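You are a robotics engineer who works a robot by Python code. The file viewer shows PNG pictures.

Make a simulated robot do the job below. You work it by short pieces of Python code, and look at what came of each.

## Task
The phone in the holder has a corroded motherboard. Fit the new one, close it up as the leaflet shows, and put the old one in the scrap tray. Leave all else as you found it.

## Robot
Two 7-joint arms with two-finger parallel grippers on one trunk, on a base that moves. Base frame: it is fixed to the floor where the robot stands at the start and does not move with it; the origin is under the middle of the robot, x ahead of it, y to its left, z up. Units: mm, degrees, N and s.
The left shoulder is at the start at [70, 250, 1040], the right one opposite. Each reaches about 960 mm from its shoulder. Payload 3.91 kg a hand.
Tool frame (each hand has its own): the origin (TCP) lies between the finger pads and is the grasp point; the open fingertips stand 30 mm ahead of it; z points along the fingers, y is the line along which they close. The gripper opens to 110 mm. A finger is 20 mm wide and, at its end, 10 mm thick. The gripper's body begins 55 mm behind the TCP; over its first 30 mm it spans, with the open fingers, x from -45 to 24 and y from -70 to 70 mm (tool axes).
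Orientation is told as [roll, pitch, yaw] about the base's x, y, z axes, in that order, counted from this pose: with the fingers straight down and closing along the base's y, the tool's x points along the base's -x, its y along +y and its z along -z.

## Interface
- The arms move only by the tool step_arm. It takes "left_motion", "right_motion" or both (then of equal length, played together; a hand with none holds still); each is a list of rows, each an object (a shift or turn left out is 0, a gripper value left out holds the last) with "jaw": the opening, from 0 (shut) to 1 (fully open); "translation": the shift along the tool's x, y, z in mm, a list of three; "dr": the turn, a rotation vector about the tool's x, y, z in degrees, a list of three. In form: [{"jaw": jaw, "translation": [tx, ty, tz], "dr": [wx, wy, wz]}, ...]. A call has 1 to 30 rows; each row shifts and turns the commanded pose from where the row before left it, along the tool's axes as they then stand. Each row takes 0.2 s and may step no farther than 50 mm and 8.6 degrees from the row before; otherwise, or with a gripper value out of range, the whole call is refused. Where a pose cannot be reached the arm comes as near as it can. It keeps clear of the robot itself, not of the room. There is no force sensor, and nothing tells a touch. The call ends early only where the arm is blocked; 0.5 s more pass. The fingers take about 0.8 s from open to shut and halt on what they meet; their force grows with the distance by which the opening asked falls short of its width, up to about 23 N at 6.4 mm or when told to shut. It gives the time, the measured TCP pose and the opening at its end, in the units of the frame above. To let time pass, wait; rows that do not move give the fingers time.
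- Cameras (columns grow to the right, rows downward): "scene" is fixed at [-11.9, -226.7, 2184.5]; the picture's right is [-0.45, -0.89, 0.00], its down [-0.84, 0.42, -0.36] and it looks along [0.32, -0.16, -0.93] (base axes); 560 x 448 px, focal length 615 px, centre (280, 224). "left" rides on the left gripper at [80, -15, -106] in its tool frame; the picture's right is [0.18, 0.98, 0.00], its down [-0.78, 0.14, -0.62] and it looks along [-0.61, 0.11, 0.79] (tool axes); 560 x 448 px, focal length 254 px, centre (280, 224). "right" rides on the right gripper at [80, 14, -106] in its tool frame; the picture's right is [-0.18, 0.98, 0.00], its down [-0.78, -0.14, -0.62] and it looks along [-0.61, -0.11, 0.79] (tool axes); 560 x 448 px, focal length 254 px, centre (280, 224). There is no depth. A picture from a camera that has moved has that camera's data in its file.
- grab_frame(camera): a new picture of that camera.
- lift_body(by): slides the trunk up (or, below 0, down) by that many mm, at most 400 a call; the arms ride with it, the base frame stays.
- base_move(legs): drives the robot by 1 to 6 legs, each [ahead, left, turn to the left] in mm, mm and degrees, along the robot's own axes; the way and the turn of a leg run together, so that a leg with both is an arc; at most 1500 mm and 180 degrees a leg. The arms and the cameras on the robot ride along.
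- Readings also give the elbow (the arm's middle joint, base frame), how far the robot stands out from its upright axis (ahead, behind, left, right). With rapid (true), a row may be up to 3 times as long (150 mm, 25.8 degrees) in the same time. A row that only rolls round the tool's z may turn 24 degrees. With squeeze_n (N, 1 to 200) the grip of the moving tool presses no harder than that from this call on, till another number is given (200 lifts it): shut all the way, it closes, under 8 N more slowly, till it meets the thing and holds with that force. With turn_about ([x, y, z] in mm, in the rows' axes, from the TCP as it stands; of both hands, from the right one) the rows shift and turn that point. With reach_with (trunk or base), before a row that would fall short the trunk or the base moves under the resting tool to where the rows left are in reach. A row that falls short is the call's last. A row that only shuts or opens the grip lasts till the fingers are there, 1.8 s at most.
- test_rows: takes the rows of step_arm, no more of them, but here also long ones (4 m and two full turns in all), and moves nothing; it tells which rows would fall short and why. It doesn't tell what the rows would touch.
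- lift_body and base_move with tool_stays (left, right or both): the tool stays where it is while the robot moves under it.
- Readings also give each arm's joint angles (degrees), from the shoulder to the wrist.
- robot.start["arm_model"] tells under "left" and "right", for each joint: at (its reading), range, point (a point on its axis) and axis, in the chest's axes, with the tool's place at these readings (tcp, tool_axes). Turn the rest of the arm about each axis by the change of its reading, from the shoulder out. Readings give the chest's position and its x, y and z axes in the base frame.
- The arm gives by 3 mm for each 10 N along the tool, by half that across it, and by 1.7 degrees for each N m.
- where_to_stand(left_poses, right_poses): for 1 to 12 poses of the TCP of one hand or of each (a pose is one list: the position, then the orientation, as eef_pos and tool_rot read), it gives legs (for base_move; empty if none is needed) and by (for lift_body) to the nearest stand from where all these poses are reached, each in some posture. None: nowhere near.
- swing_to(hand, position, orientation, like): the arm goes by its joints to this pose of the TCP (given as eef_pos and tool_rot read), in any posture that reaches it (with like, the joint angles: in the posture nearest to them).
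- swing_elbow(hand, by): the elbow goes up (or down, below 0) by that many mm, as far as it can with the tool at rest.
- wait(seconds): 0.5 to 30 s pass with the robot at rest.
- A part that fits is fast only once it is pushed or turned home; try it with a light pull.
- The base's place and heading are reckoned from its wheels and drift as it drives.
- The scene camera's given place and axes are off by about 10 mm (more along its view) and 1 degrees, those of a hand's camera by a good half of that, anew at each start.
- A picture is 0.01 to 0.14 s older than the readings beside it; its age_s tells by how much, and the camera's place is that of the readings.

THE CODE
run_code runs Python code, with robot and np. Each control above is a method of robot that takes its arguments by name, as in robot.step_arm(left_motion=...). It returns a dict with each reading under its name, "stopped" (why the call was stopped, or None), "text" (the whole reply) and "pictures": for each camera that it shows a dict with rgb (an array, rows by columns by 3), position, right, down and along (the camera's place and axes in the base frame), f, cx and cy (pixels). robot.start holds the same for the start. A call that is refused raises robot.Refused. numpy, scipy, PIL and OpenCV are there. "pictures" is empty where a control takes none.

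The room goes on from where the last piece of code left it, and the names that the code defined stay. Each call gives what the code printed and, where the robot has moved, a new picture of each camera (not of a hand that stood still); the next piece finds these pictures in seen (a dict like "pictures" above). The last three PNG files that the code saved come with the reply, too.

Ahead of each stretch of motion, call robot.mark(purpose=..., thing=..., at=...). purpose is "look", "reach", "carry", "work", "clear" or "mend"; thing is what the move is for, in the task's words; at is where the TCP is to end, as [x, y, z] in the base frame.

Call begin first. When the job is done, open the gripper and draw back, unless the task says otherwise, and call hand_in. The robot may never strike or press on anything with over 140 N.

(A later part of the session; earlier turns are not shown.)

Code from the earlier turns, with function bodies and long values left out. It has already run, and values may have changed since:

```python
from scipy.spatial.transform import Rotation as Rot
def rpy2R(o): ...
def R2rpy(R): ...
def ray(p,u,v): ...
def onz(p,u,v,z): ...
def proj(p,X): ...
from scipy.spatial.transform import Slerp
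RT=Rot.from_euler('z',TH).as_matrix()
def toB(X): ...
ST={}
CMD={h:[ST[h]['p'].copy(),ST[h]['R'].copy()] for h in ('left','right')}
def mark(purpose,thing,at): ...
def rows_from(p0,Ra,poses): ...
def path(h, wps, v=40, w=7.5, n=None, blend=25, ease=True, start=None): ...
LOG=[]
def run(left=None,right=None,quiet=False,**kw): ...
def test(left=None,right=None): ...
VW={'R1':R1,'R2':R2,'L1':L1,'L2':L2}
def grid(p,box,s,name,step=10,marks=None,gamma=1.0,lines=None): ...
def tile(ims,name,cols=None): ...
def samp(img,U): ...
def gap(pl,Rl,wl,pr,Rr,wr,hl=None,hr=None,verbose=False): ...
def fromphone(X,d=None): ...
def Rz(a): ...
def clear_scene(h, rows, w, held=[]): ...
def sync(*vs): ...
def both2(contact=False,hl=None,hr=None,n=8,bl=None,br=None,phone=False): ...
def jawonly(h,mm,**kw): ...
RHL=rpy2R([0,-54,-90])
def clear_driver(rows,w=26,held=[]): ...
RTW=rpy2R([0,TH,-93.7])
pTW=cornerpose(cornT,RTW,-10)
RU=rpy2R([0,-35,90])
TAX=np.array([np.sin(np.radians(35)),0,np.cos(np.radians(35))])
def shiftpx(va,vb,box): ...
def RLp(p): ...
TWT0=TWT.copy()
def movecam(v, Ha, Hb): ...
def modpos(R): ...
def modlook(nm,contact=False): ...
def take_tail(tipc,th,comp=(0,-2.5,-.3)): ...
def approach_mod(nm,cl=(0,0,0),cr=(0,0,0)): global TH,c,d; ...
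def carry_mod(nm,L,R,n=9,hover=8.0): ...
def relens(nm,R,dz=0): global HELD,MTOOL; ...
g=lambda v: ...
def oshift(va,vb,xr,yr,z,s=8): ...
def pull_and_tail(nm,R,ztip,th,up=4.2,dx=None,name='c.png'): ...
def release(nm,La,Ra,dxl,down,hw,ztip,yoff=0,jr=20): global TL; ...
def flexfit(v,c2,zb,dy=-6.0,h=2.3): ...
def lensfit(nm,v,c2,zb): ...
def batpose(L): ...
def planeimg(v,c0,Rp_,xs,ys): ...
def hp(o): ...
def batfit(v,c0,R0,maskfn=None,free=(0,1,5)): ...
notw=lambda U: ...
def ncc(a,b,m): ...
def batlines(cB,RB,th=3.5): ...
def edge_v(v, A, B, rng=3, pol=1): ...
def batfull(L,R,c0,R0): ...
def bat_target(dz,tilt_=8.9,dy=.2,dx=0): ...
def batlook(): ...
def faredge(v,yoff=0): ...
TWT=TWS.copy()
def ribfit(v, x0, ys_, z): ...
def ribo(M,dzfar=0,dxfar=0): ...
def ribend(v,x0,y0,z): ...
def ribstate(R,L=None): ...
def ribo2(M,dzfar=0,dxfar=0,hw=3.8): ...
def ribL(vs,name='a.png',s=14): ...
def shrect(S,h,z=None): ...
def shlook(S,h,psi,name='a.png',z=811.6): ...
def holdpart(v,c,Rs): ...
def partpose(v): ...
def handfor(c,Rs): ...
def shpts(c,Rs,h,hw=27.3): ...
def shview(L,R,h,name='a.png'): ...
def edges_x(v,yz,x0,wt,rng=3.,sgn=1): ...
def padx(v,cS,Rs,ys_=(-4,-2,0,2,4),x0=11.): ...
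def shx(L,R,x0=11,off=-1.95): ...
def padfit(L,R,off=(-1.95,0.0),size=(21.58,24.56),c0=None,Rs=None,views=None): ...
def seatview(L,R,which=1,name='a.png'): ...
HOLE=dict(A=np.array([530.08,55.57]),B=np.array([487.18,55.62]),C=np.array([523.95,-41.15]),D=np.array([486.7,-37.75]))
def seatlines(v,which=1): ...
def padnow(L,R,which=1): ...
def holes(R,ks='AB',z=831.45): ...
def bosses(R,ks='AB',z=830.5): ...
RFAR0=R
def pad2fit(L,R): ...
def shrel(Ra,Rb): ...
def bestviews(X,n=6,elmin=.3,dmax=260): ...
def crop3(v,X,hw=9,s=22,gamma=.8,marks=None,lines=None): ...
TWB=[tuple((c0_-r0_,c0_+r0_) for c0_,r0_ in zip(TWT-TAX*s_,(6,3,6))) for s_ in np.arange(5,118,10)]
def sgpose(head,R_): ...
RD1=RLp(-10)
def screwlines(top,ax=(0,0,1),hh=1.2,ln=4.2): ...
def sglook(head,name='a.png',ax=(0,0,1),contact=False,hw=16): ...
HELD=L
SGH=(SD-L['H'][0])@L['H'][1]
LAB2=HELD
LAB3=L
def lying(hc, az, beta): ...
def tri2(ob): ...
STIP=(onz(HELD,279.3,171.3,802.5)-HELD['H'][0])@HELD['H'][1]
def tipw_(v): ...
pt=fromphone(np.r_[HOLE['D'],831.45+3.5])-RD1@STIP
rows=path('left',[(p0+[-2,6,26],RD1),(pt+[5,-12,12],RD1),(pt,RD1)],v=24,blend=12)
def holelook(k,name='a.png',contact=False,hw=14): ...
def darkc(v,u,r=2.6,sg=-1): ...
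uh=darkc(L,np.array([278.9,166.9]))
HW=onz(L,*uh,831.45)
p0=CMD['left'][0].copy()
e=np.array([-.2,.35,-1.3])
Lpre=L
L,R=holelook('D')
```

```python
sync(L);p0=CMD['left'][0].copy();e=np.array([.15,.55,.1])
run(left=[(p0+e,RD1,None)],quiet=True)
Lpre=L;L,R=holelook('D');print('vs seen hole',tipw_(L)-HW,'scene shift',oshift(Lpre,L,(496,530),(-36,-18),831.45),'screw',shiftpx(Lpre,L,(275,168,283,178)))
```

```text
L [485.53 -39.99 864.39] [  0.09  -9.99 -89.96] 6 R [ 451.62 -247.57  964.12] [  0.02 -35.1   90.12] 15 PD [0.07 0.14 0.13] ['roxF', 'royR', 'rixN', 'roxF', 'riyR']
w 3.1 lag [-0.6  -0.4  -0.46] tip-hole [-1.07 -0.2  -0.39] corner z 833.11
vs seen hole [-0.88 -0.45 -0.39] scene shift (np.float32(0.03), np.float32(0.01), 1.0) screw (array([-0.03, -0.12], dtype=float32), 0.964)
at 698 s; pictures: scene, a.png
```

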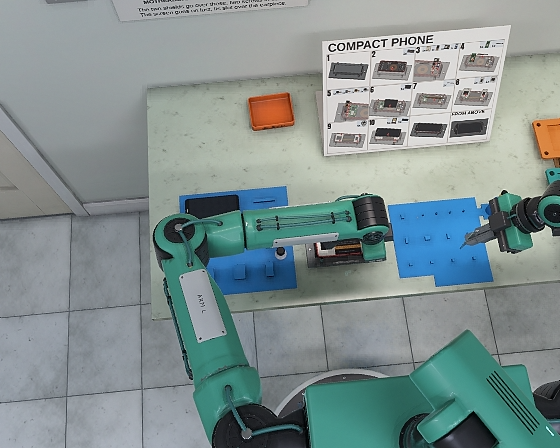

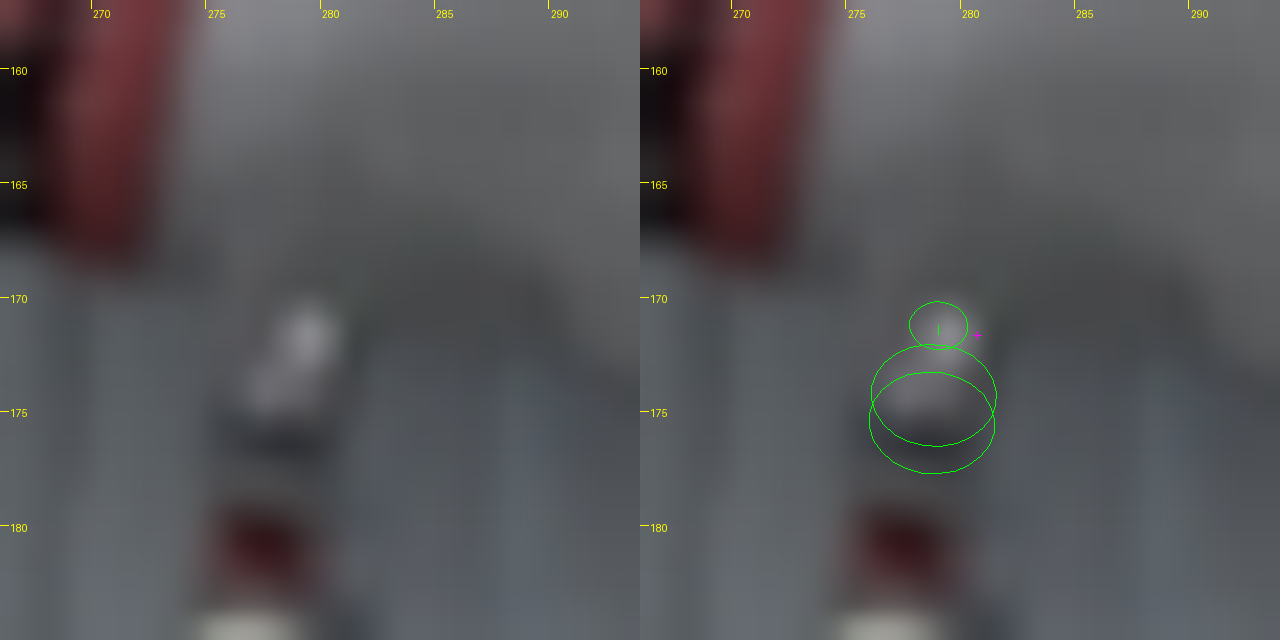

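```python
ks=[k for k in VW if k.startswith('L') and k[1:].isdigit()][-13:]
for a,b in zip(ks,ks[1:]):
    va,vb=VW[a],VW[b];print(b,'read',(vb['tp']-va['tp']).round(2),'seen',(vb['H'][0]-va['H'][0]).round(2),'read-seen',(vb['tp']-vb['H'][0]).round(2))
for r_ in LOG[-8:]: print(np.array(r_['left_joint angles']),np.array(r_['chest position']).round(2),np.array(r_['left_eef_pos']))
print(LOG[-1]['text'])
```

```text
L370 read [ 0.15  0.17 -0.2 ] seen [ 0.11  0.13 -0.2 ] read-seen [-0.24 -0.69  0.47]
L371 read [  28.09 -126.68  -18.4 ] seen [  27.32 -126.22  -17.71] read-seen [ 0.52 -1.16 -0.21]
L372 read [-0.81  0.98 -6.7 ] seen [-0.07 -0.97 -6.53] read-seen [-0.22  0.8  -0.38]
L373 read [ 1.    0.17 -1.1 ] seen [ 1.08  0.54 -1.33] read-seen [-0.3   0.43 -0.15]
L374 read [-0.09 -0.04  0.1 ] seen [-0.1  -0.08  0.01] read-seen [-0.29  0.46 -0.06]
L375 read [-1.12 -0.43  0.6 ] seen [-0.67  0.06  0.19] read-seen [-0.74 -0.03  0.35]
L376 read [ 0.08  0.35 -0.1 ] seen [-0.25  0.49 -0.21] read-seen [-0.41 -0.16  0.47]
L377 read [ 0.85 -0.53  9.6 ] seen [ 0.22 -0.09 10.28] read-seen [ 0.22 -0.6  -0.21]
L378 read [-49.19 108.04  24.  ] seen [-48.74 107.33  23.92] read-seen [-0.23  0.1  -0.13]
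L379 read [-0.21 -0.83 -4.  ] seen [ 0.01 -1.3  -3.3 ] read-seen [-0.46  0.57 -0.83]
L380 read [-1.03 -0.93 -1.7 ] seen [-0.64  0.07 -1.98] read-seen [-0.85 -0.43 -0.56]
L381 read [-0.09 -0.04  0.  ] seen [-0.45  0.15 -0.36] read-seen [-0.5  -0.62 -0.19]
[ 73.3   1.9 -94.2  81.2  75.4 -72.9  -9.3] [-143.7 -387.  1193.3] [ 297.8 -716.1  835.8]
[ 73.3   1.9 -94.2  81.4  75.3 -72.9  -9.2] [-143.7 -387.1 1193.3] [ 296.6 -716.1  836.4]
[ 73.3   2.  -94.2  81.4  75.4 -72.9  -9.2] [-143.6 -387.1 1193.3] [ 296.8 -715.8  836.3]
[ 74.    2.1 -93.6  82.   75.8 -73.8  -8.9] [-143.6 -387.  1193.3] [ 297.4 -716.6  845.9]
[ 75.2  18.6 -93.6 104.6  74.4 -75.4  -2.9] [-143.3 -386.4 1192.1] [ 290.4 -598.1  869.9]
[ 74.9  18.3 -93.8 104.3  74.2 -75.3  -2.9] [-143.4 -386.7 1192.1] [ 289.9 -598.8  865.9]
[ 74.8  18.4 -93.9 104.4  73.9 -75.2  -2.8] [-143.4 -386.7 1192.1] [ 288.6 -599.3  864.2]
[ 74.8  18.4 -93.9 104.4  73.9 -75.2  -2.8] [-143.4 -386.7 1192.1] [ 288.5 -599.3  864.2]
time_s: 698.0
left_eef_pos: [288.5, -599.3, 864.2]
left_tool_rot: [0.2, -10.0, -111.1]
left_width: 3.1
left_joint angles: [74.8, 18.4, -93.9, 104.4, 73.9, -75.2, -2.8]
left_elbow: [393.4, -207.8, 1090.5]
right_eef_pos: [183.2, -780.1, 963.9]
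right_tool_rot: [0.1, -35.3, 68.9]
right_width: 1.1
right_joint angles: [91.6, 73.7, -103.7, 124.0, 109.9, -54.1, -50.0]
right_elbow: [-183.2, -1042.5, 1192.6]
left joints allow a turn about the tool's z of: [170.0, -200.0]
trunk travel left (down, up): [-628.0, 312.0]
robot x, y, heading: [-149.3, -386.6, -21.1]
stands out: [539.0, 290.0, 418.0, 706.0]
chest position: [-143.4, -386.7, 1192.1]
chest axes: [[0.9331, -0.3595, -0.0035], [0.3595, 0.9331, 0.0014], [0.0028, -0.0026, 1.0]]
at 698 s; pictures: none, as the robot has not moved
```

```python
p0=CMD['left'][0].copy();e=np.array([.5,.1,0])
run(left=[(p0+e,RD1,None)],quiet=True)
Lpre=L;L,R=holelook('D');print('vs seen hole',tipw_(L)-HW,'scene shift',oshift(Lpre,L,(496,530),(-36,-18),831.45),'screw',shiftpx(Lpre,L,(275,168,283,178)))
```

```text
L [486.16 -39.22 864.4 ] [  0.09  -9.97 -89.96] 6 R [ 451.61 -247.63  964.09] [  0.02 -35.1   90.13] 15 PD [0.06 0.15 0.15] ['roxF', 'royR', 'rixN', 'roxF', 'riyR']
w 3.1 lag [-0.48  0.27 -0.45] tip-hole [-0.45  0.57 -0.38] corner z 833.12
vs seen hole [-0.26  0.32 -0.38] scene shift (np.float32(-0.02), np.float32(0.02), 1.0) screw (array([ 0.01, -0.11], dtype=float32), 0.813)
at 698 s; pictures: scene, a.png
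```

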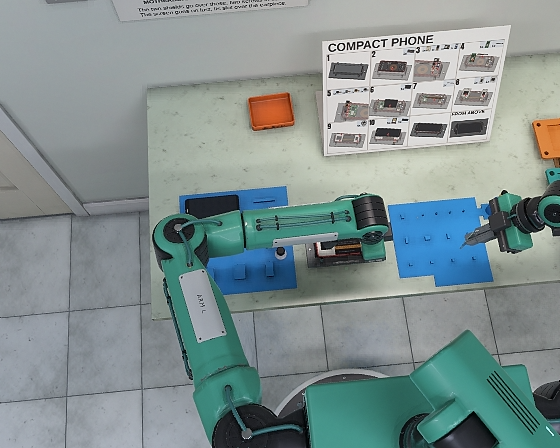

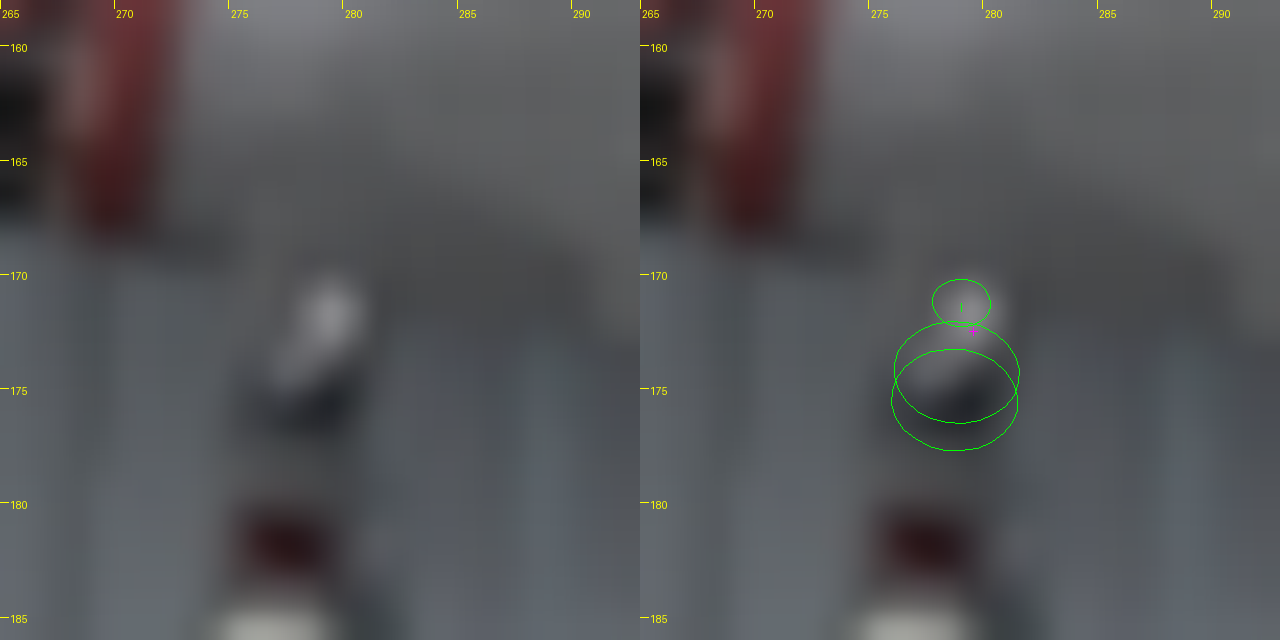

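```python
p0=CMD['left'][0].copy();e=np.array([.1,-.2,-.9])
run(left=[(p0+e*.6,RD1,None),(p0+e,RD1,None)],quiet=True)
Lpre=L;L,R=holelook('D',contact='left');print('vs seen hole',tipw_(L)-HW,'scene shift',oshift(Lpre,L,(496,530),(-36,-18),831.45),'screw',shiftpx(Lpre,L,(275,168,283,178)))
```

```text
L [486.63 -39.47 864.  ] [  0.17 -10.01 -89.96] 6 R [ 451.64 -247.52  964.14] [  0.03 -35.09  90.09] 14 PD [-0.06  0.14  0.12] ['roxF', 'royR', 'rixN', 'riyR']
w 3.1 lag [-0.11  0.22  0.04] tip-hole [ 0.22  0.3  -0.79] corner z 832.72
vs seen hole [ 0.26  0.05 -0.79] scene shift (np.float32(-0.02), np.float32(-0.02), 1.0) screw (array([-0.77,  1.04], dtype=float32), 0.931)
at 699 s; pictures: scene, a.png
```

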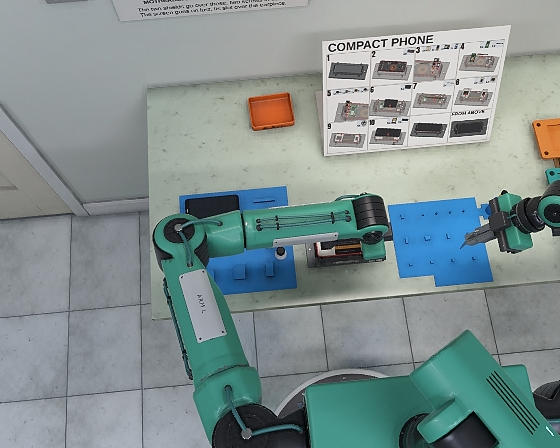

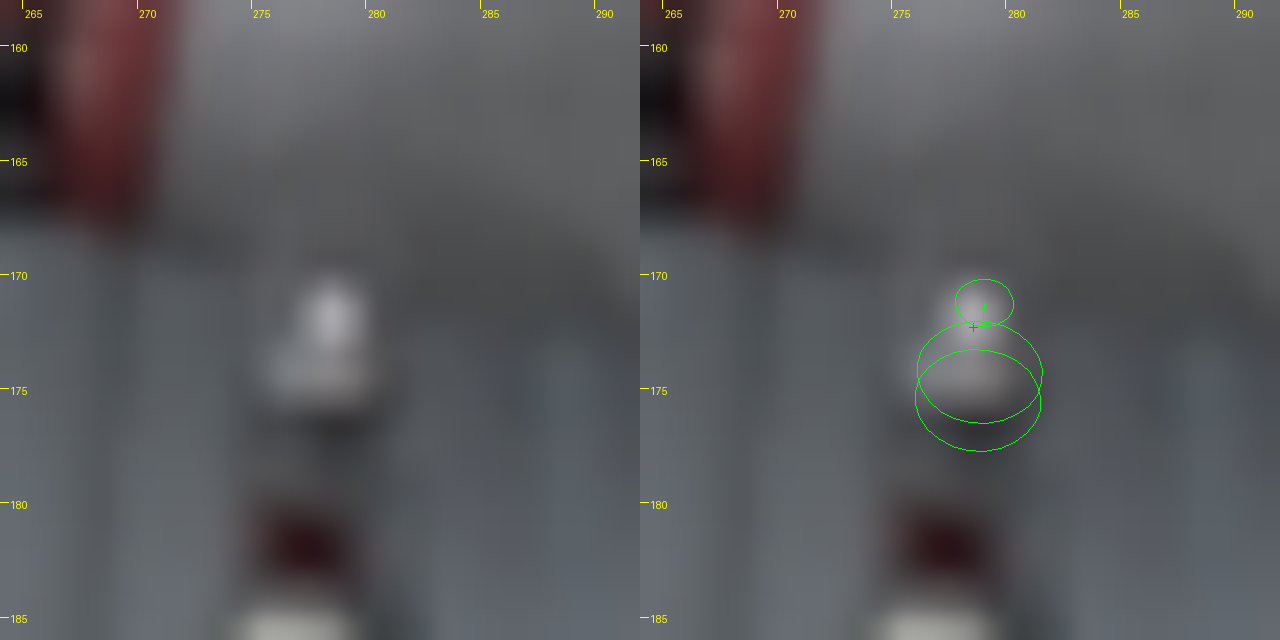

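```python
mark('clear','screw D, let go',CMD['left'][0])
jawonly('left',10)
Lpre=L;L,R=both2()
h_=HW
tile([crop3(L,h_,14,22,gamma=.8),crop3(L,h_,14,22,gamma=.8,lines=screwlines(HW+[0,0,3.3],ln=3.3),marks=[h_])],'a.png')
```

```text
left jaw 10 w 10.1 dt 0.6
L [486.63 -39.52 863.94] [  0.04  -9.98 -89.95] 5 R [ 451.64 -247.53  964.13] [  0.03 -35.09  90.09] 14 PD [-0.07  0.03  0.12] ['roxF', 'royR', 'rixN', 'riyR']
at 700 s; pictures: scene, left, a.png
```

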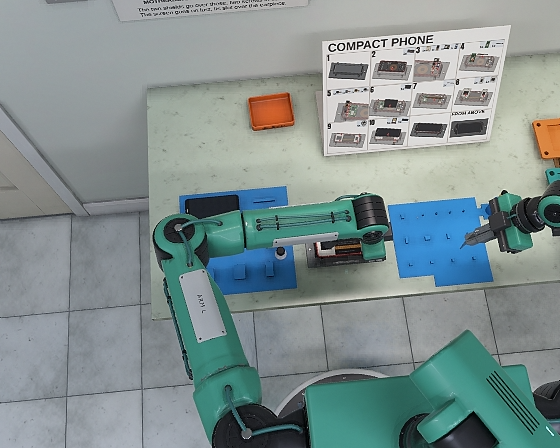

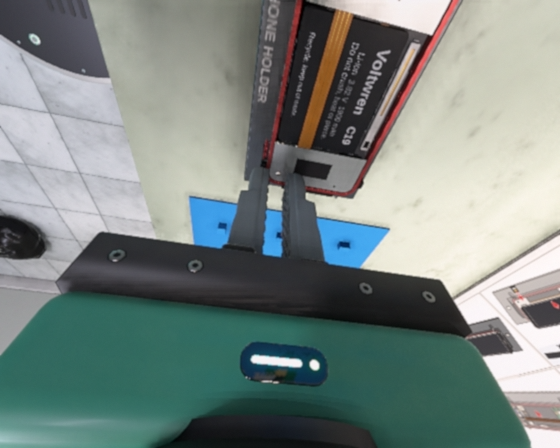

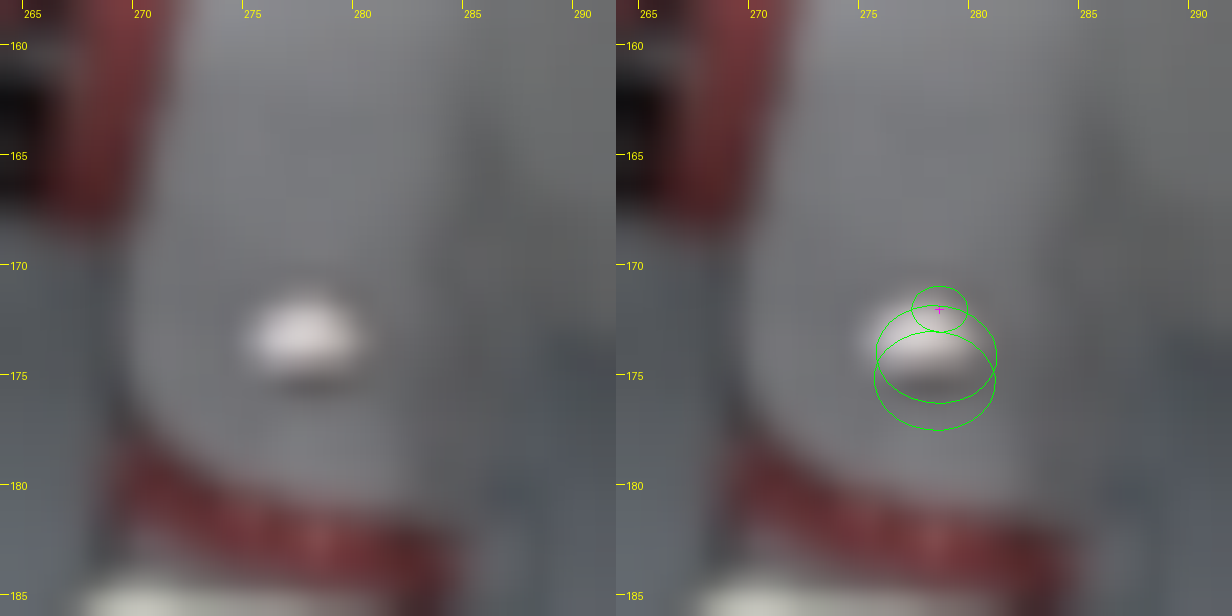

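```python
LD_in=L;sync(L)
RC1=RLp(-27);SC=np.array([562.3,-165.5,806.2]);SG=np.array([8.2,0,28.5])
p0=CMD['left'][0].copy();ph=sgpose(SC+[0,0,7],RC1)
rows=path('left',[(p0+[0,0,14],RD1,10),(p0+[24,-40,18],RLp(-15),10),(ph+[-6,12,22],RC1,10),(ph,RC1,10)],v=26,w=6,blend=12)
print(len(rows),[round(gap(a[0],a[1],10,*CMD['right'],2,hr=TWB)) for a in rows],clear_scene('left',rows,10));test(left=rows)
mark('reach','screw C',ph)
run(left=rows,quiet=True)
L,R=sglook(SC)
```

```text
8 [144, 129, 111, 95, 80, 68, 61, 58] [(9, 41), (15, 47), (94, 48), (95, 44), (85, 39), (72, 34), (55, 20), (44, 10)]
every row is in reach
L [ 562.72 -160.14  842.09] [  0.11 -27.03 -89.91] 14 R [ 451.58 -247.28  964.09] [ -0.   -35.    90.02] 10 PD [0.25 0.03 0.18] ['riyR']
lag [ 0.42 -0.27 -0.23] w 10.1 head in tool [11.54 -0.5  34.4 ] corner [ 562.79 -164.87  810.82]
at 702 s; pictures: scene, left, a.png
```

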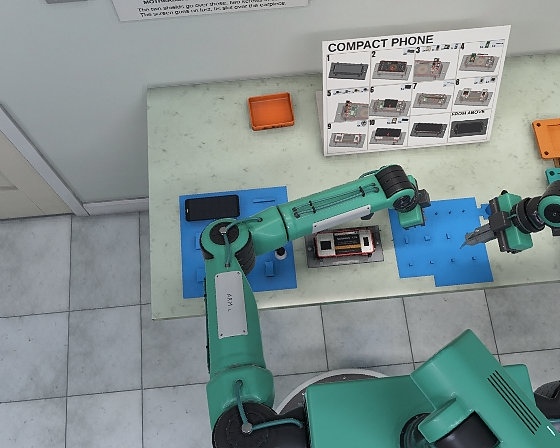

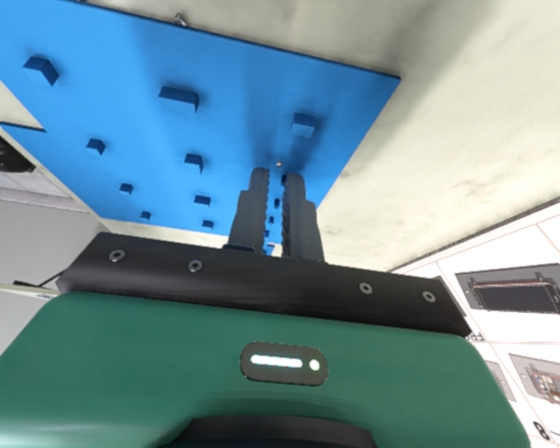

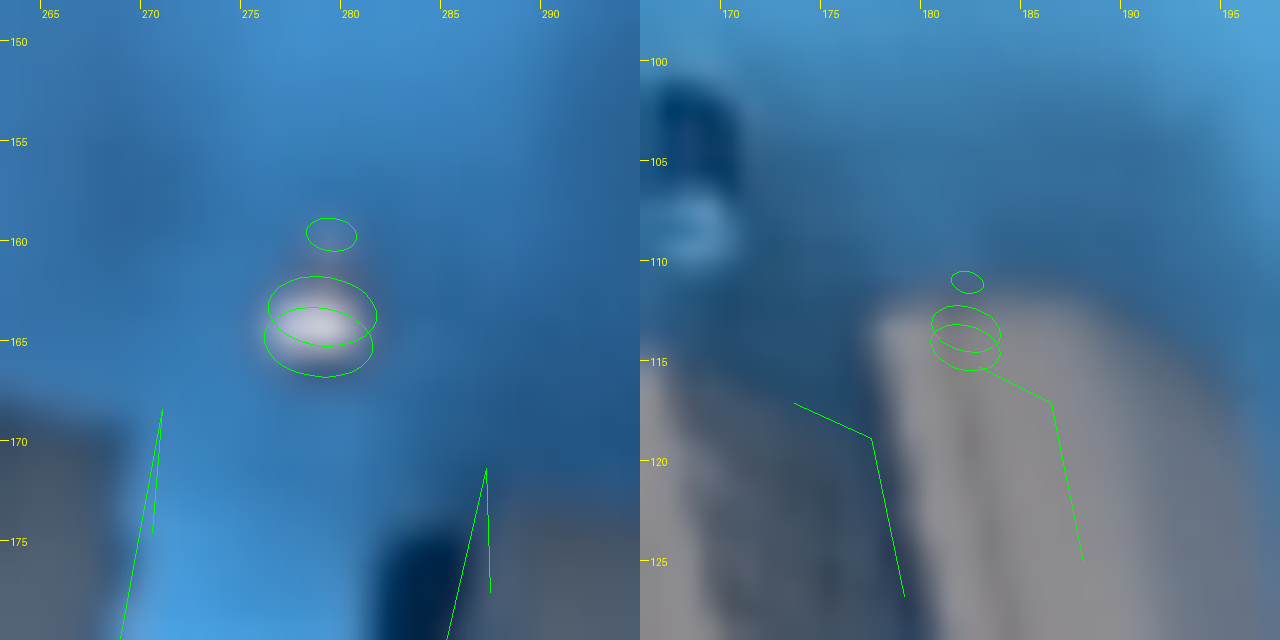

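```python
LAB4=L;sync(L);SG=np.array([8.3,0,28.6]);SC=np.array([562.25,-165.5,806.2])
pg=sgpose(SC,RC1)+[.1,0,.1]
run(left=[(p_,R_,None) for p_,R_,_ in path('left',[(pg,RC1)],n=3)],quiet=True)
L,R=sglook(SC)
Ht=(SC-L['H'][0])@L['H'][1]
if abs(Ht[1])<.45 and 7.4<Ht[0]<8.8 and 28<Ht[2]<29.1:
    jawonly('left',2.3)
    L,R=sglook(SC,'b.png')
```

```text
L [ 562.41 -159.58  835.49] [  0.14 -27.01 -89.9 ] 12 R [ 451.52 -247.33  964.13] [  0.04 -35.02  90.03] 10 PD [0.25 0.03 0.18] ['riyR']
lag [ 0.06  0.33 -0.06] w 10.1 head in tool [ 8.04 -0.24 28.78] corner [ 562.49 -164.3   804.23]
left jaw 2.3 w 3.0 dt 0.6
L [ 562.52 -159.36  835.2 ] [  0.06 -26.96 -89.86] 12 R [ 451.54 -247.32  964.19] [  0.   -35.03  90.03] 10 PD [0.25 0.03 0.18] ['riyR']
lag [ 0.17  0.55 -0.35] w 3.0 head in tool [ 7.68 -0.31 28.63] corner [ 562.56 -164.05  803.93]
at 703 s; pictures: scene, left, a.png, b.png
```

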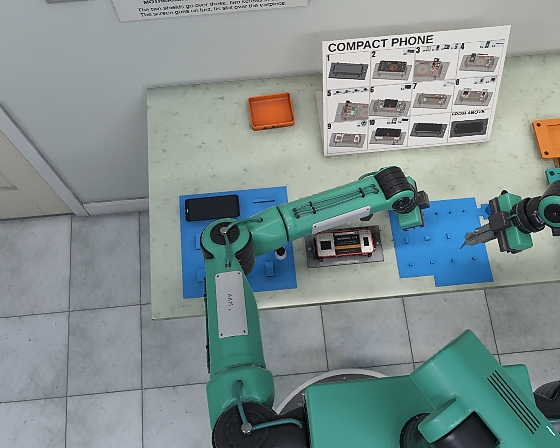

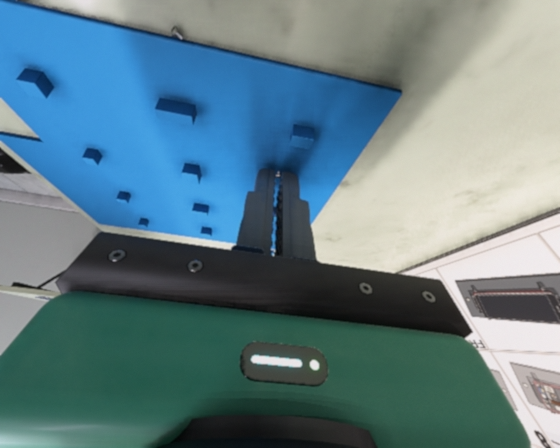

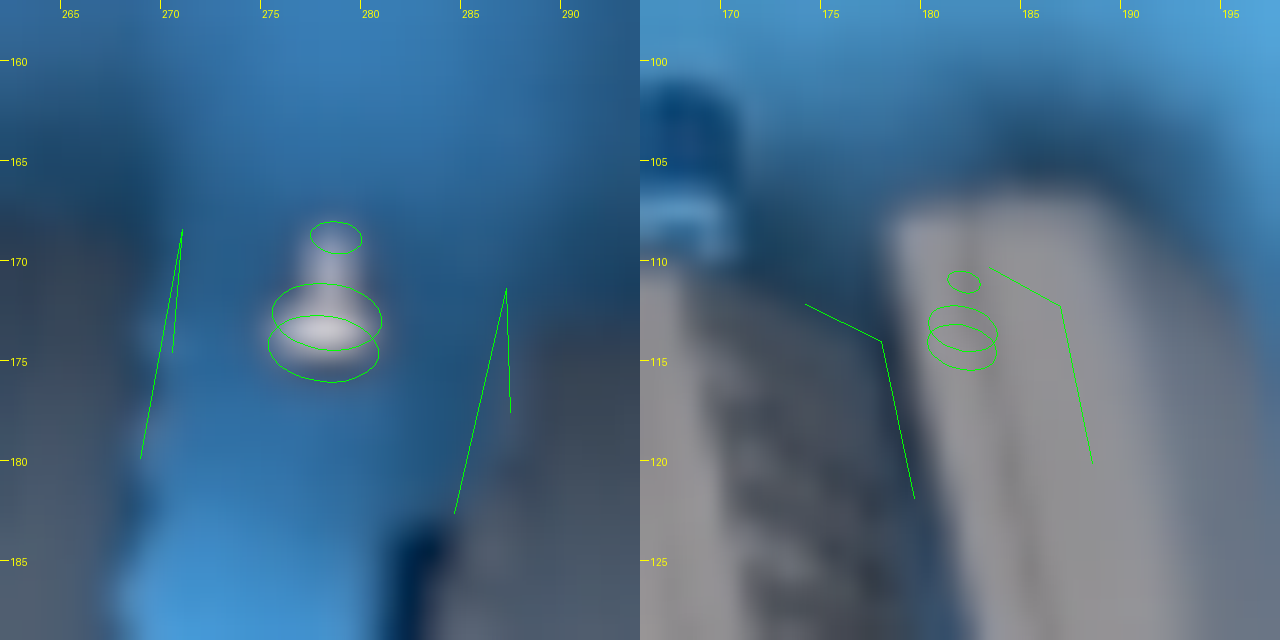

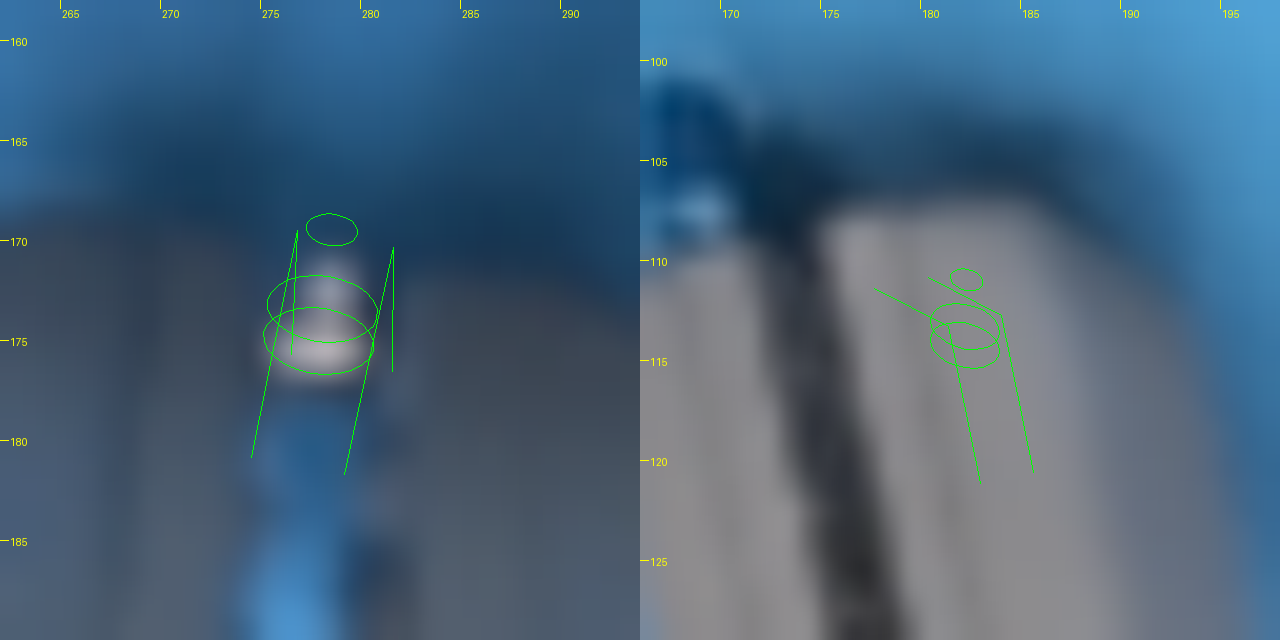

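```python
sync(L,R);HELD=L
o_,d_=ray(L,278.5,171.1);d_=d_/np.linalg.norm(d_)
Xa=onz(L,278.5,171.1,802.5);Xb=o_+d_*(-165.5-o_[1])/d_[1];print(Xa,Xb)
STIP=((Xa+Xb)/2-L['H'][0])@L['H'][1];print(STIP)
p0=CMD['left'][0].copy();pt=fromphone(np.r_[HOLE['C'],831.45+4.5])-RC1@STIP
ll=path('left',[(p0+[0,0,14],RC1),(p0+[-3,10,36],RC1),(pt+[4,-14,10],RC1),(pt,RC1)],v=22,blend=10)
print(len(ll),clear_scene('left',ll,3))
tip0=pTW+RTW@TWT0;pT=tip0-RTW@TWT;pT[2]=828.9;print(pTW,pT,tip0)
ph=pT+[0,0,5];pr0=CMD['right'][0].copy()
Rm=lambda f:Rot.from_rotvec(f*Rot.from_matrix(RTW@(RU@Rz(176)).T).as_rotvec()).as_matrix()@RU@Rz(176*f)
print(R2rpy(Rm(1)),R2rpy(RTW))
rr=path('right',[(pr0+[-10,-8,-4],Rm(.25)),(np.array([425,-262,945.]),Rm(.5)),(np.array([410,-266,915.]),Rm(.78)),(ph+[0,0,28],Rm(1)),(ph,Rm(1))],v=22,w=8.2,blend=12)
print(len(rr),clear_driver(rr,2,TWB),[c1[1] for c1 in clear_scene('right',rr,2,TWB)])
ll2=ll+[ll[-1]]*(len(rr)-len(ll));print([round(gap(a[0],a[1],3,b[0],b[1],2,hr=TWB)) for a,b in zip(ll2,rr)]);test(left=ll2,right=rr)
```

```text
[ 562.47 -167.26  802.5 ] [ 562.31 -165.5   803.8 ]
[ 8.27 -0.18 31.75]
9 [(47, 12), (66, 31), (74, 39), (75, 41), (77, 42), (66, 43), (28, 44), (9, 41), (3, 35)]
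[ 402.88 -264.59  829.  ] [ 402.05 -267.51  828.9 ] [ 407.05 -189.39  806.19]
[  0.   55.  -93.7] [  0.   55.  -93.7]
25 [92, 86, 82, 82, 85, 85, 81, 74, 71, 73, 80, 90, 99, 106, 108, 105, 98, 87, 76, 67, 66, 73, 79, 80, 80] [81, 80, 81, 81, 82, 83, 84, 84, 84, 85, 86, 86, 85, 83, 82, 80, 78, 75, 69, 61, 53, 44, 34, 16, 5]
[60, 65, 78, 95, 114, 132, 151, 167, 171, 170, 169, 168, 167, 167, 165, 163, 161, 159, 159, 161, 163, 166, 166, 167, 168]
every row is in reach
at 703 s; pictures: scene
```

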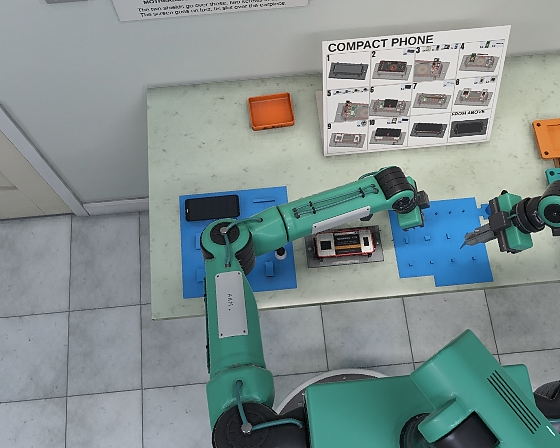

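```python
mark('carry','screw C to its hole; tweezers back to their place',ph)
run(left=ll2,right=rr,quiet=True)
L,R=holelook('C');print('right lag',R['H'][0]-CMD['right'][0],ST['right']['w'],'corner',R['H'][0]+R['H'][1]@[-10,0,30])
t=R['H'][0]+R['H'][1]@TWT
grid(R,(180,20,400,260),4,'b.png',gamma=.8,marks=[proj(R,t),proj(R,tip0)],lines=[proj(R,np.array([tip0,tip0-RTW@TAX*115]))])
```

```text
L [523.82 -34.46 868.68] [ -0.06 -26.97 -89.84] 6 R [ 401.81 -265.79  833.97] [ -0.07  54.92 -93.99] 8 PD [0.03 0.01 0.15] ['roxN', 'roxF', 'royR']
w 3.0 lag [-0.75 -0.43  0.69] tip-hole [-0.51 -0.38  5.19] corner z 837.41
right lag [-0.25  1.72  0.07] 1.1 corner [ 403.08 -247.03  808.54]
at 709 s; pictures: scene, right, left, a.png, b.png
```

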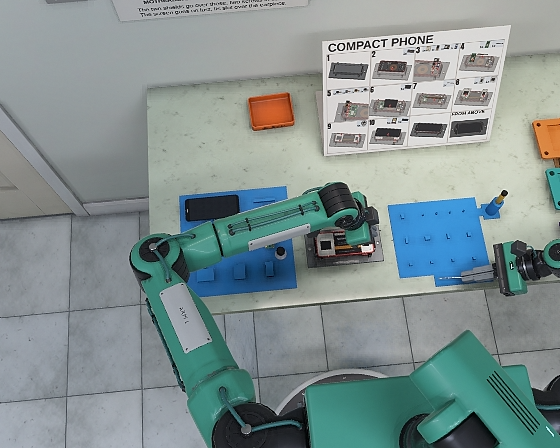

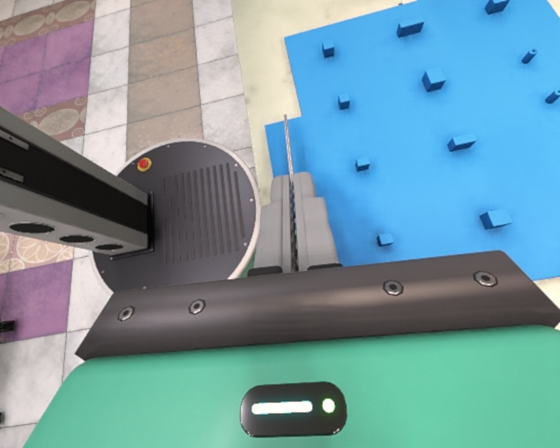

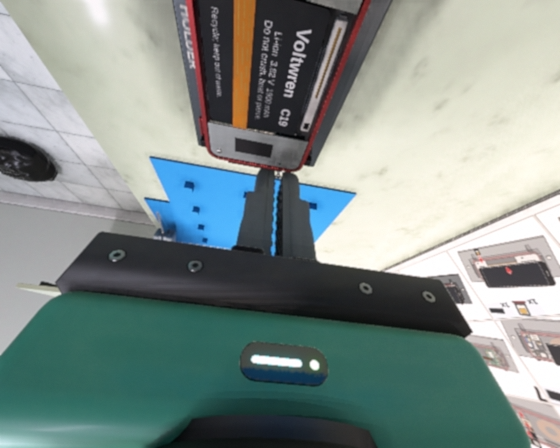

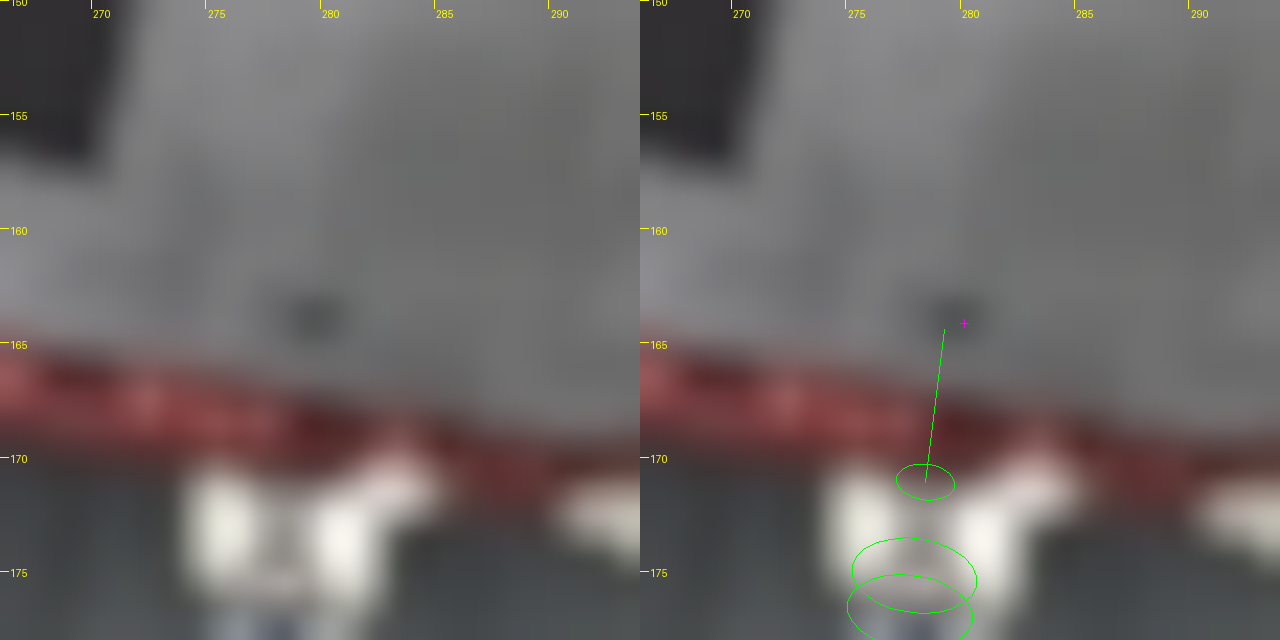

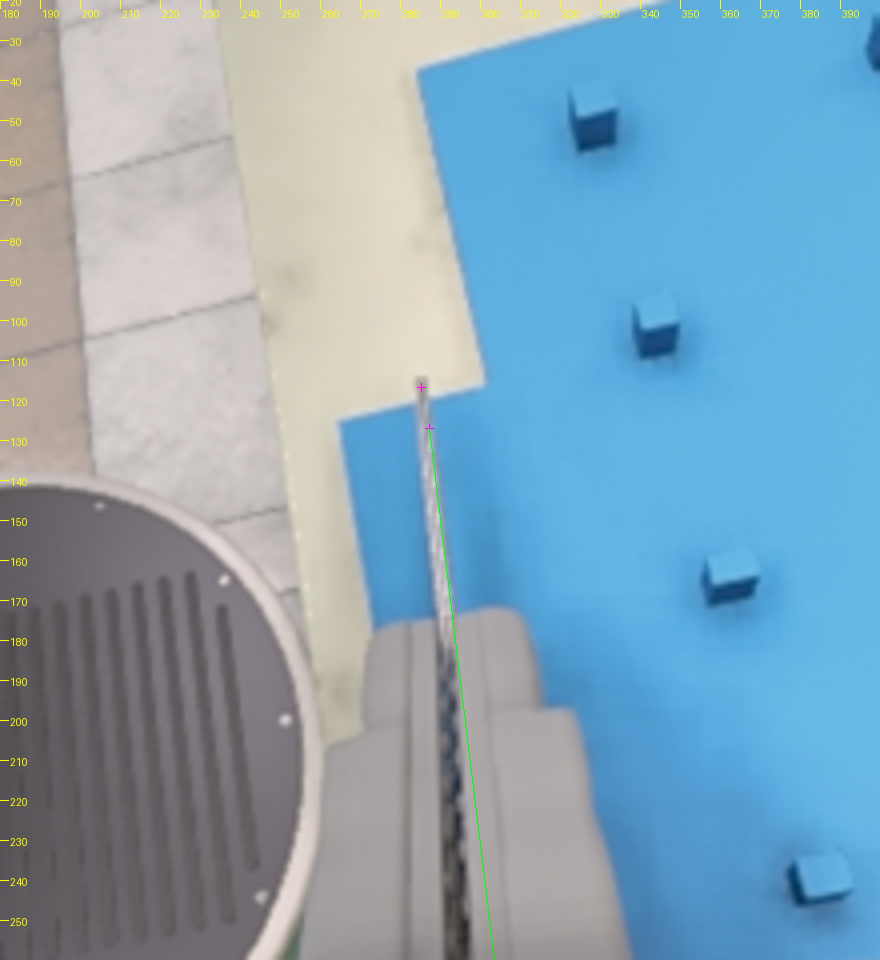

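```python
LC0=L;uh=darkc(L,np.array([279.7,163.9]));HW=onz(L,*uh,831.45);print(HW,tipw_(L)-HW)
sync(L,R);pr0,Rr=CMD['right'][0].copy(),CMD['right'][1]
e=np.array([.4,-1.5,-5.2])
mark('carry','tweezers, back on the mat',pr0+e)
run(right=[(pr0+e*f,Rr,None) for f in (.35,.75,1)]+[(pr0+e,Rr,j) for j in (7,7,7,11,11,11)],quiet=True);print(ST['right']['w'])
mark('clear','tweezers, let go',pr0+e)
jawonly('right',26)
L,R=both2();print(R['H'][0]+R['H'][1]@[-10,0,30])
grid(R,(230,90,350,280),5,'b.png',gamma=.8,marks=[proj(R,tip0)],lines=[proj(R,np.array([tip0,tip0-RTW@TAX*115]))])
```

```text
[523.88 -40.99 831.45] [-0.25 -0.5   5.19]
11.3
right jaw 26 w 26.4 dt 0.6
L [523.71 -34.41 868.48] [ -0.09 -26.97 -89.8 ] 5 R [ 402.37 -268.05  829.3 ] [  0.42  55.01 -93.52] 8 PD [-0.09  0.    0.15] ['roxN', 'roxF', 'royR']
[ 403.75 -249.25  803.9 ]
at 712 s; pictures: scene, right, b.png
```

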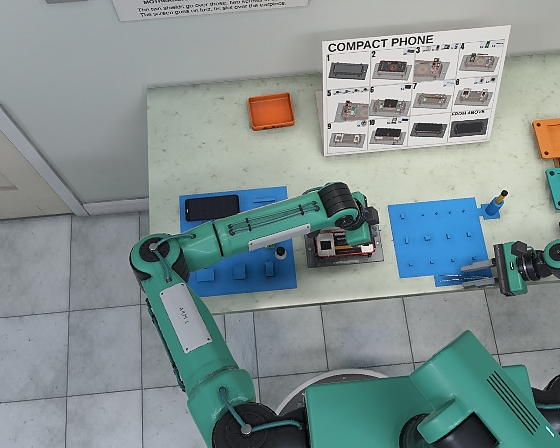

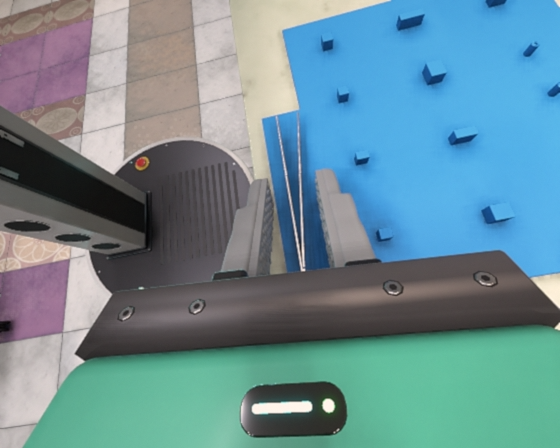

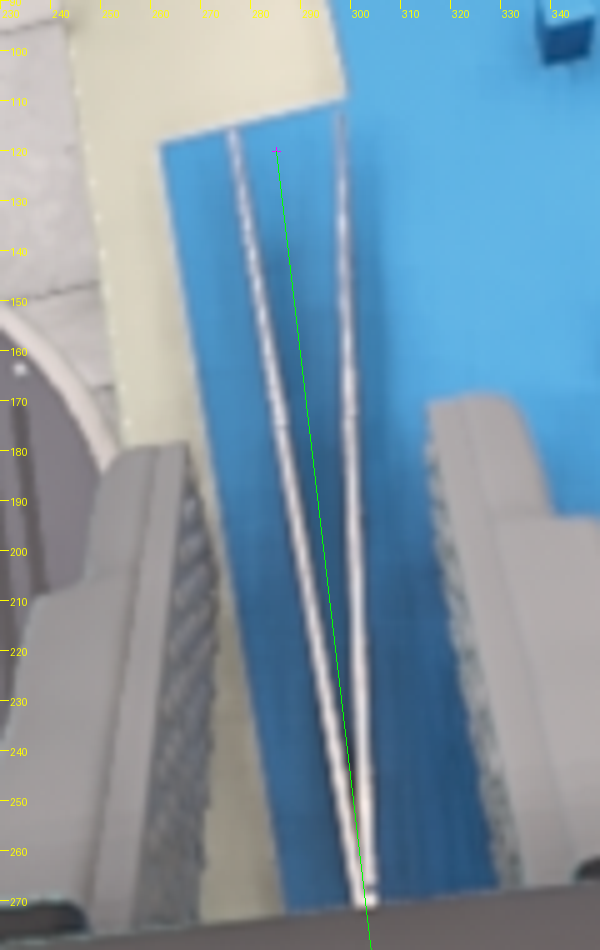

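```python
LAB5=HELD
B0=np.array([513.4,-97.3,802.2]);A0=np.array([540.25,-73.9,802.1])
vsB=[LAB2,LAB4,LAB5,VW['R169'],VW['R167']]
tile([crop3(v,B0+[1,-1,0],11,14,gamma=.8) for v in vsB]+[crop3(v,B0+[1,-1,0],11,14,gamma=.8,lines=lying(B0,-58,0)) for v in vsB]+[crop3(v,A0+[0,1,0],11,14,gamma=.8,lines=lying(A0,85,0)) for v in (LAB2,LAB3,VW['R175'],VW['R158'],RFAR0)],'b.png',cols=5)
print([l for l in LOG[-3]['text'].split('\n') if 'allow' in l],ST['right']['q'],robot.start['arm_model']['right']['joints'] if 'joints' in robot.start['arm_model']['right'] else list(robot.start['arm_model']['right']))
```

```text
["left joints allow a turn about the tool's z of: [160.0, -220.0]", "right joints allow a turn about the tool's z of: [110.0, -260.0]"] [  74.5   77.2 -116.2  116.3  143.   -31.1   79.4] ['at', 'range', 'point', 'axis', 'slides', 'tcp', 'tool_axes']
at 712 s; pictures: b.png
```

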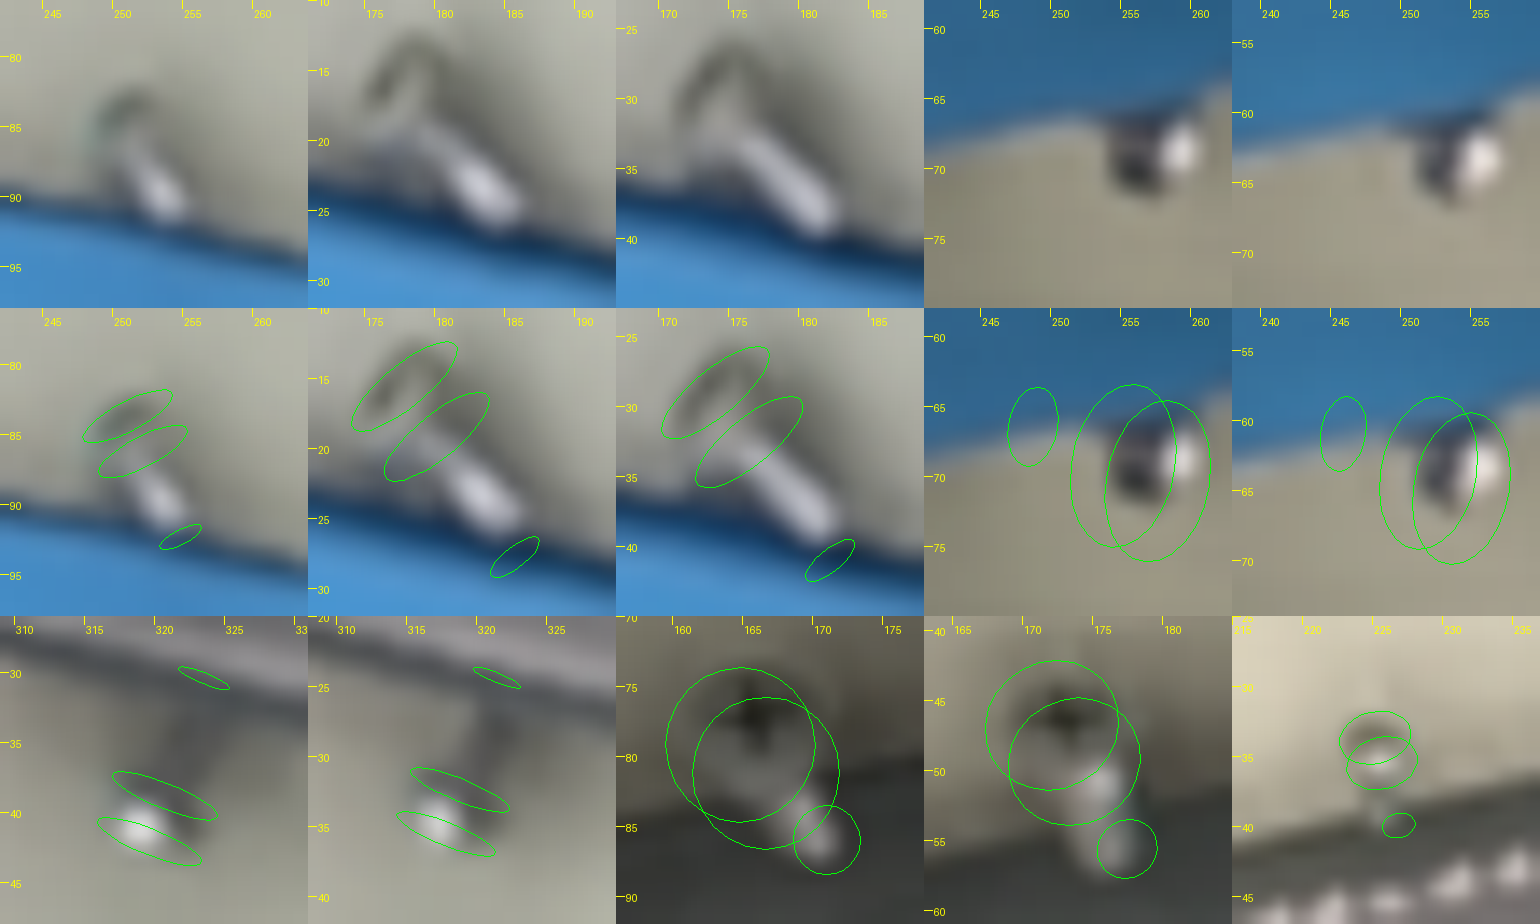

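```python
print(robot.start['arm_model']['right']['range'])
def longtest(h,poses):
    rows=[];prev=CMD[h]
    for p_,R_ in poses: rows.append((np.asarray(p_,float),R_,None))
    print(robot.test_rows(**{h+'_motion':rows_from(*CMD[h],rows)})['text'])
SGm=np.array([-8.6,0,28.6])
def mpose(head,R_): return np.asarray(head,float)-R_@SGm
for nm,hole in (('B',HOLE['B']),('A',HOLE['A'])):
  for az in (0,15,30,45):
    R_=rpy2R([0,81,az-180]);p_=mpose(np.r_[hole,834.5],R_)
    r_=robot.where_to_stand(right_poses=[list(toB(p_))+list(R2rpy(RT@R_))]);print(nm,az,p_.round(),{k:r_.get(k) for k in ('legs','by')},clear_scene('right',[(p_,R_)],3))
```

```text
[[-66.0, 170.0], [-23.0, 147.0], [-147.0, 147.0], [2.0, 144.0], [-164.0, 164.0], [-115.0, 115.0], [-172.0, 172.0]]
B 0 [460.  56. 847.] {'legs': [], 'by': 0.0} [(-1, 10)]
B 15 [461.  49. 847.] {'legs': [], 'by': 0.0} [(-1, 10)]
B 30 [464.  42. 847.] {'legs': [], 'by': 0.0} [(-1, 10)]
B 45 [468.  37. 847.] {'legs': [], 'by': 0.0} [(-14, 10)]
A 0 [503.  56. 847.] {'legs': [], 'by': 0.0} [(-1, 10)]
A 15 [504.  49. 847.] {'legs': [], 'by': 0.0} [(-1, 10)]
A 30 [507.  42. 847.] {'legs': [], 'by': 0.0} [(-22, 10)]
A 45 [511.  37. 847.] {'legs': [], 'by': 0.0} [(-22, 10)]
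at 712 s; pictures: scene
```

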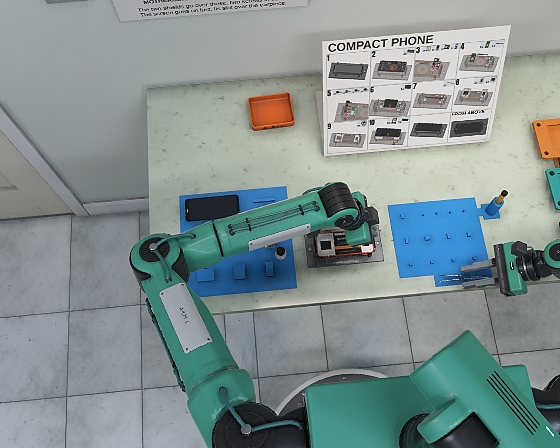

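```python
sync(L,R);pr0,Rr=CMD['right'][0].copy(),CMD['right'][1]
RW=rpy2R([0,68,-90]);pw=np.array([509.8,-108,876.])
rr=path('right',[(pr0+[0,0,28],Rr,26),(pw+[-20,-40,6],RW,50),(pw,RW,50)],v=34,blend=14)
print(len(rr),[round(gap(*CMD['left'],3,b[0],b[1],50)) for b in rr],clear_scene('right',rr,50),clear_driver(rr,50));test(right=rr)
RBp=rpy2R([0,0,-90]);RAp=rpy2R([0,0,90]);RPL=rpy2R([0,83,180]);pLw=np.array([578,62,868.])
def half(Ra,Rb,f=.5): return Slerp([0,1],Rot.from_matrix([Ra,Rb]))([f]).as_matrix()[0]
pB=mpose(B0,RBp);pA=mpose(A0,RAp);hB=mpose(np.r_[HOLE['B'],834.5],RPL);hA=mpose(np.r_[HOLE['A'],834.5],RPL);up=np.array([0,0,50.])
seq=[(pw,RW),(pw,RW),(pB+up,RBp),(pB,RBp),(pB+up,RBp),((pB+hB)/2+up,half(RBp,RPL)),(hB+up/2,RPL),(hB,RPL),(hB+up,RPL),((pA+hB)/2+up,half(RAp,RPL)),(pA+up,RAp),(pA,RAp),(pA+up,RAp),((pA+hA)/2+up,half(RAp,RPL)),(hA+up/2,RPL),(hA,RPL)]
rs=[(p_,R_,None) for p_,R_ in seq];ls=[(CMD['left'][0]+[0,0,20],CMD['left'][1],None)]+[(pLw+[0,60,30],RHL,None)]*5+[(pLw,RHL,None)]*10
test(left=ls,right=rs);print([round(gap(a[0],a[1],0,b[0],b[1],10)) for a,b in zip(ls,rs)])
```

```text
8 [197, 178, 147, 118, 92, 69, 42, 28] [(99, 18), (99, 34), (99, 40), (99, 47), (99, 53), (99, 58), (99, 56), (99, 53)] [80, 68, 50, 31, 28, 12, -1, -2]
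every row is in reach
right hand would fall short: row 7, 8, 9, 10, 11, 12, 13, 14, 15, 16 (row 7: the arm would meet the robot's body; short by 45.0 mm and 33.0 degrees; another posture of the arm reaches the last pose; with reach_with the robot looks for a place from which the rows are in reach)
[21, 174, 117, 88, 117, 109, 45, 59, 32, 10, 104, 75, 104, -5, 23, 24]
at 712 s; pictures: scene
```

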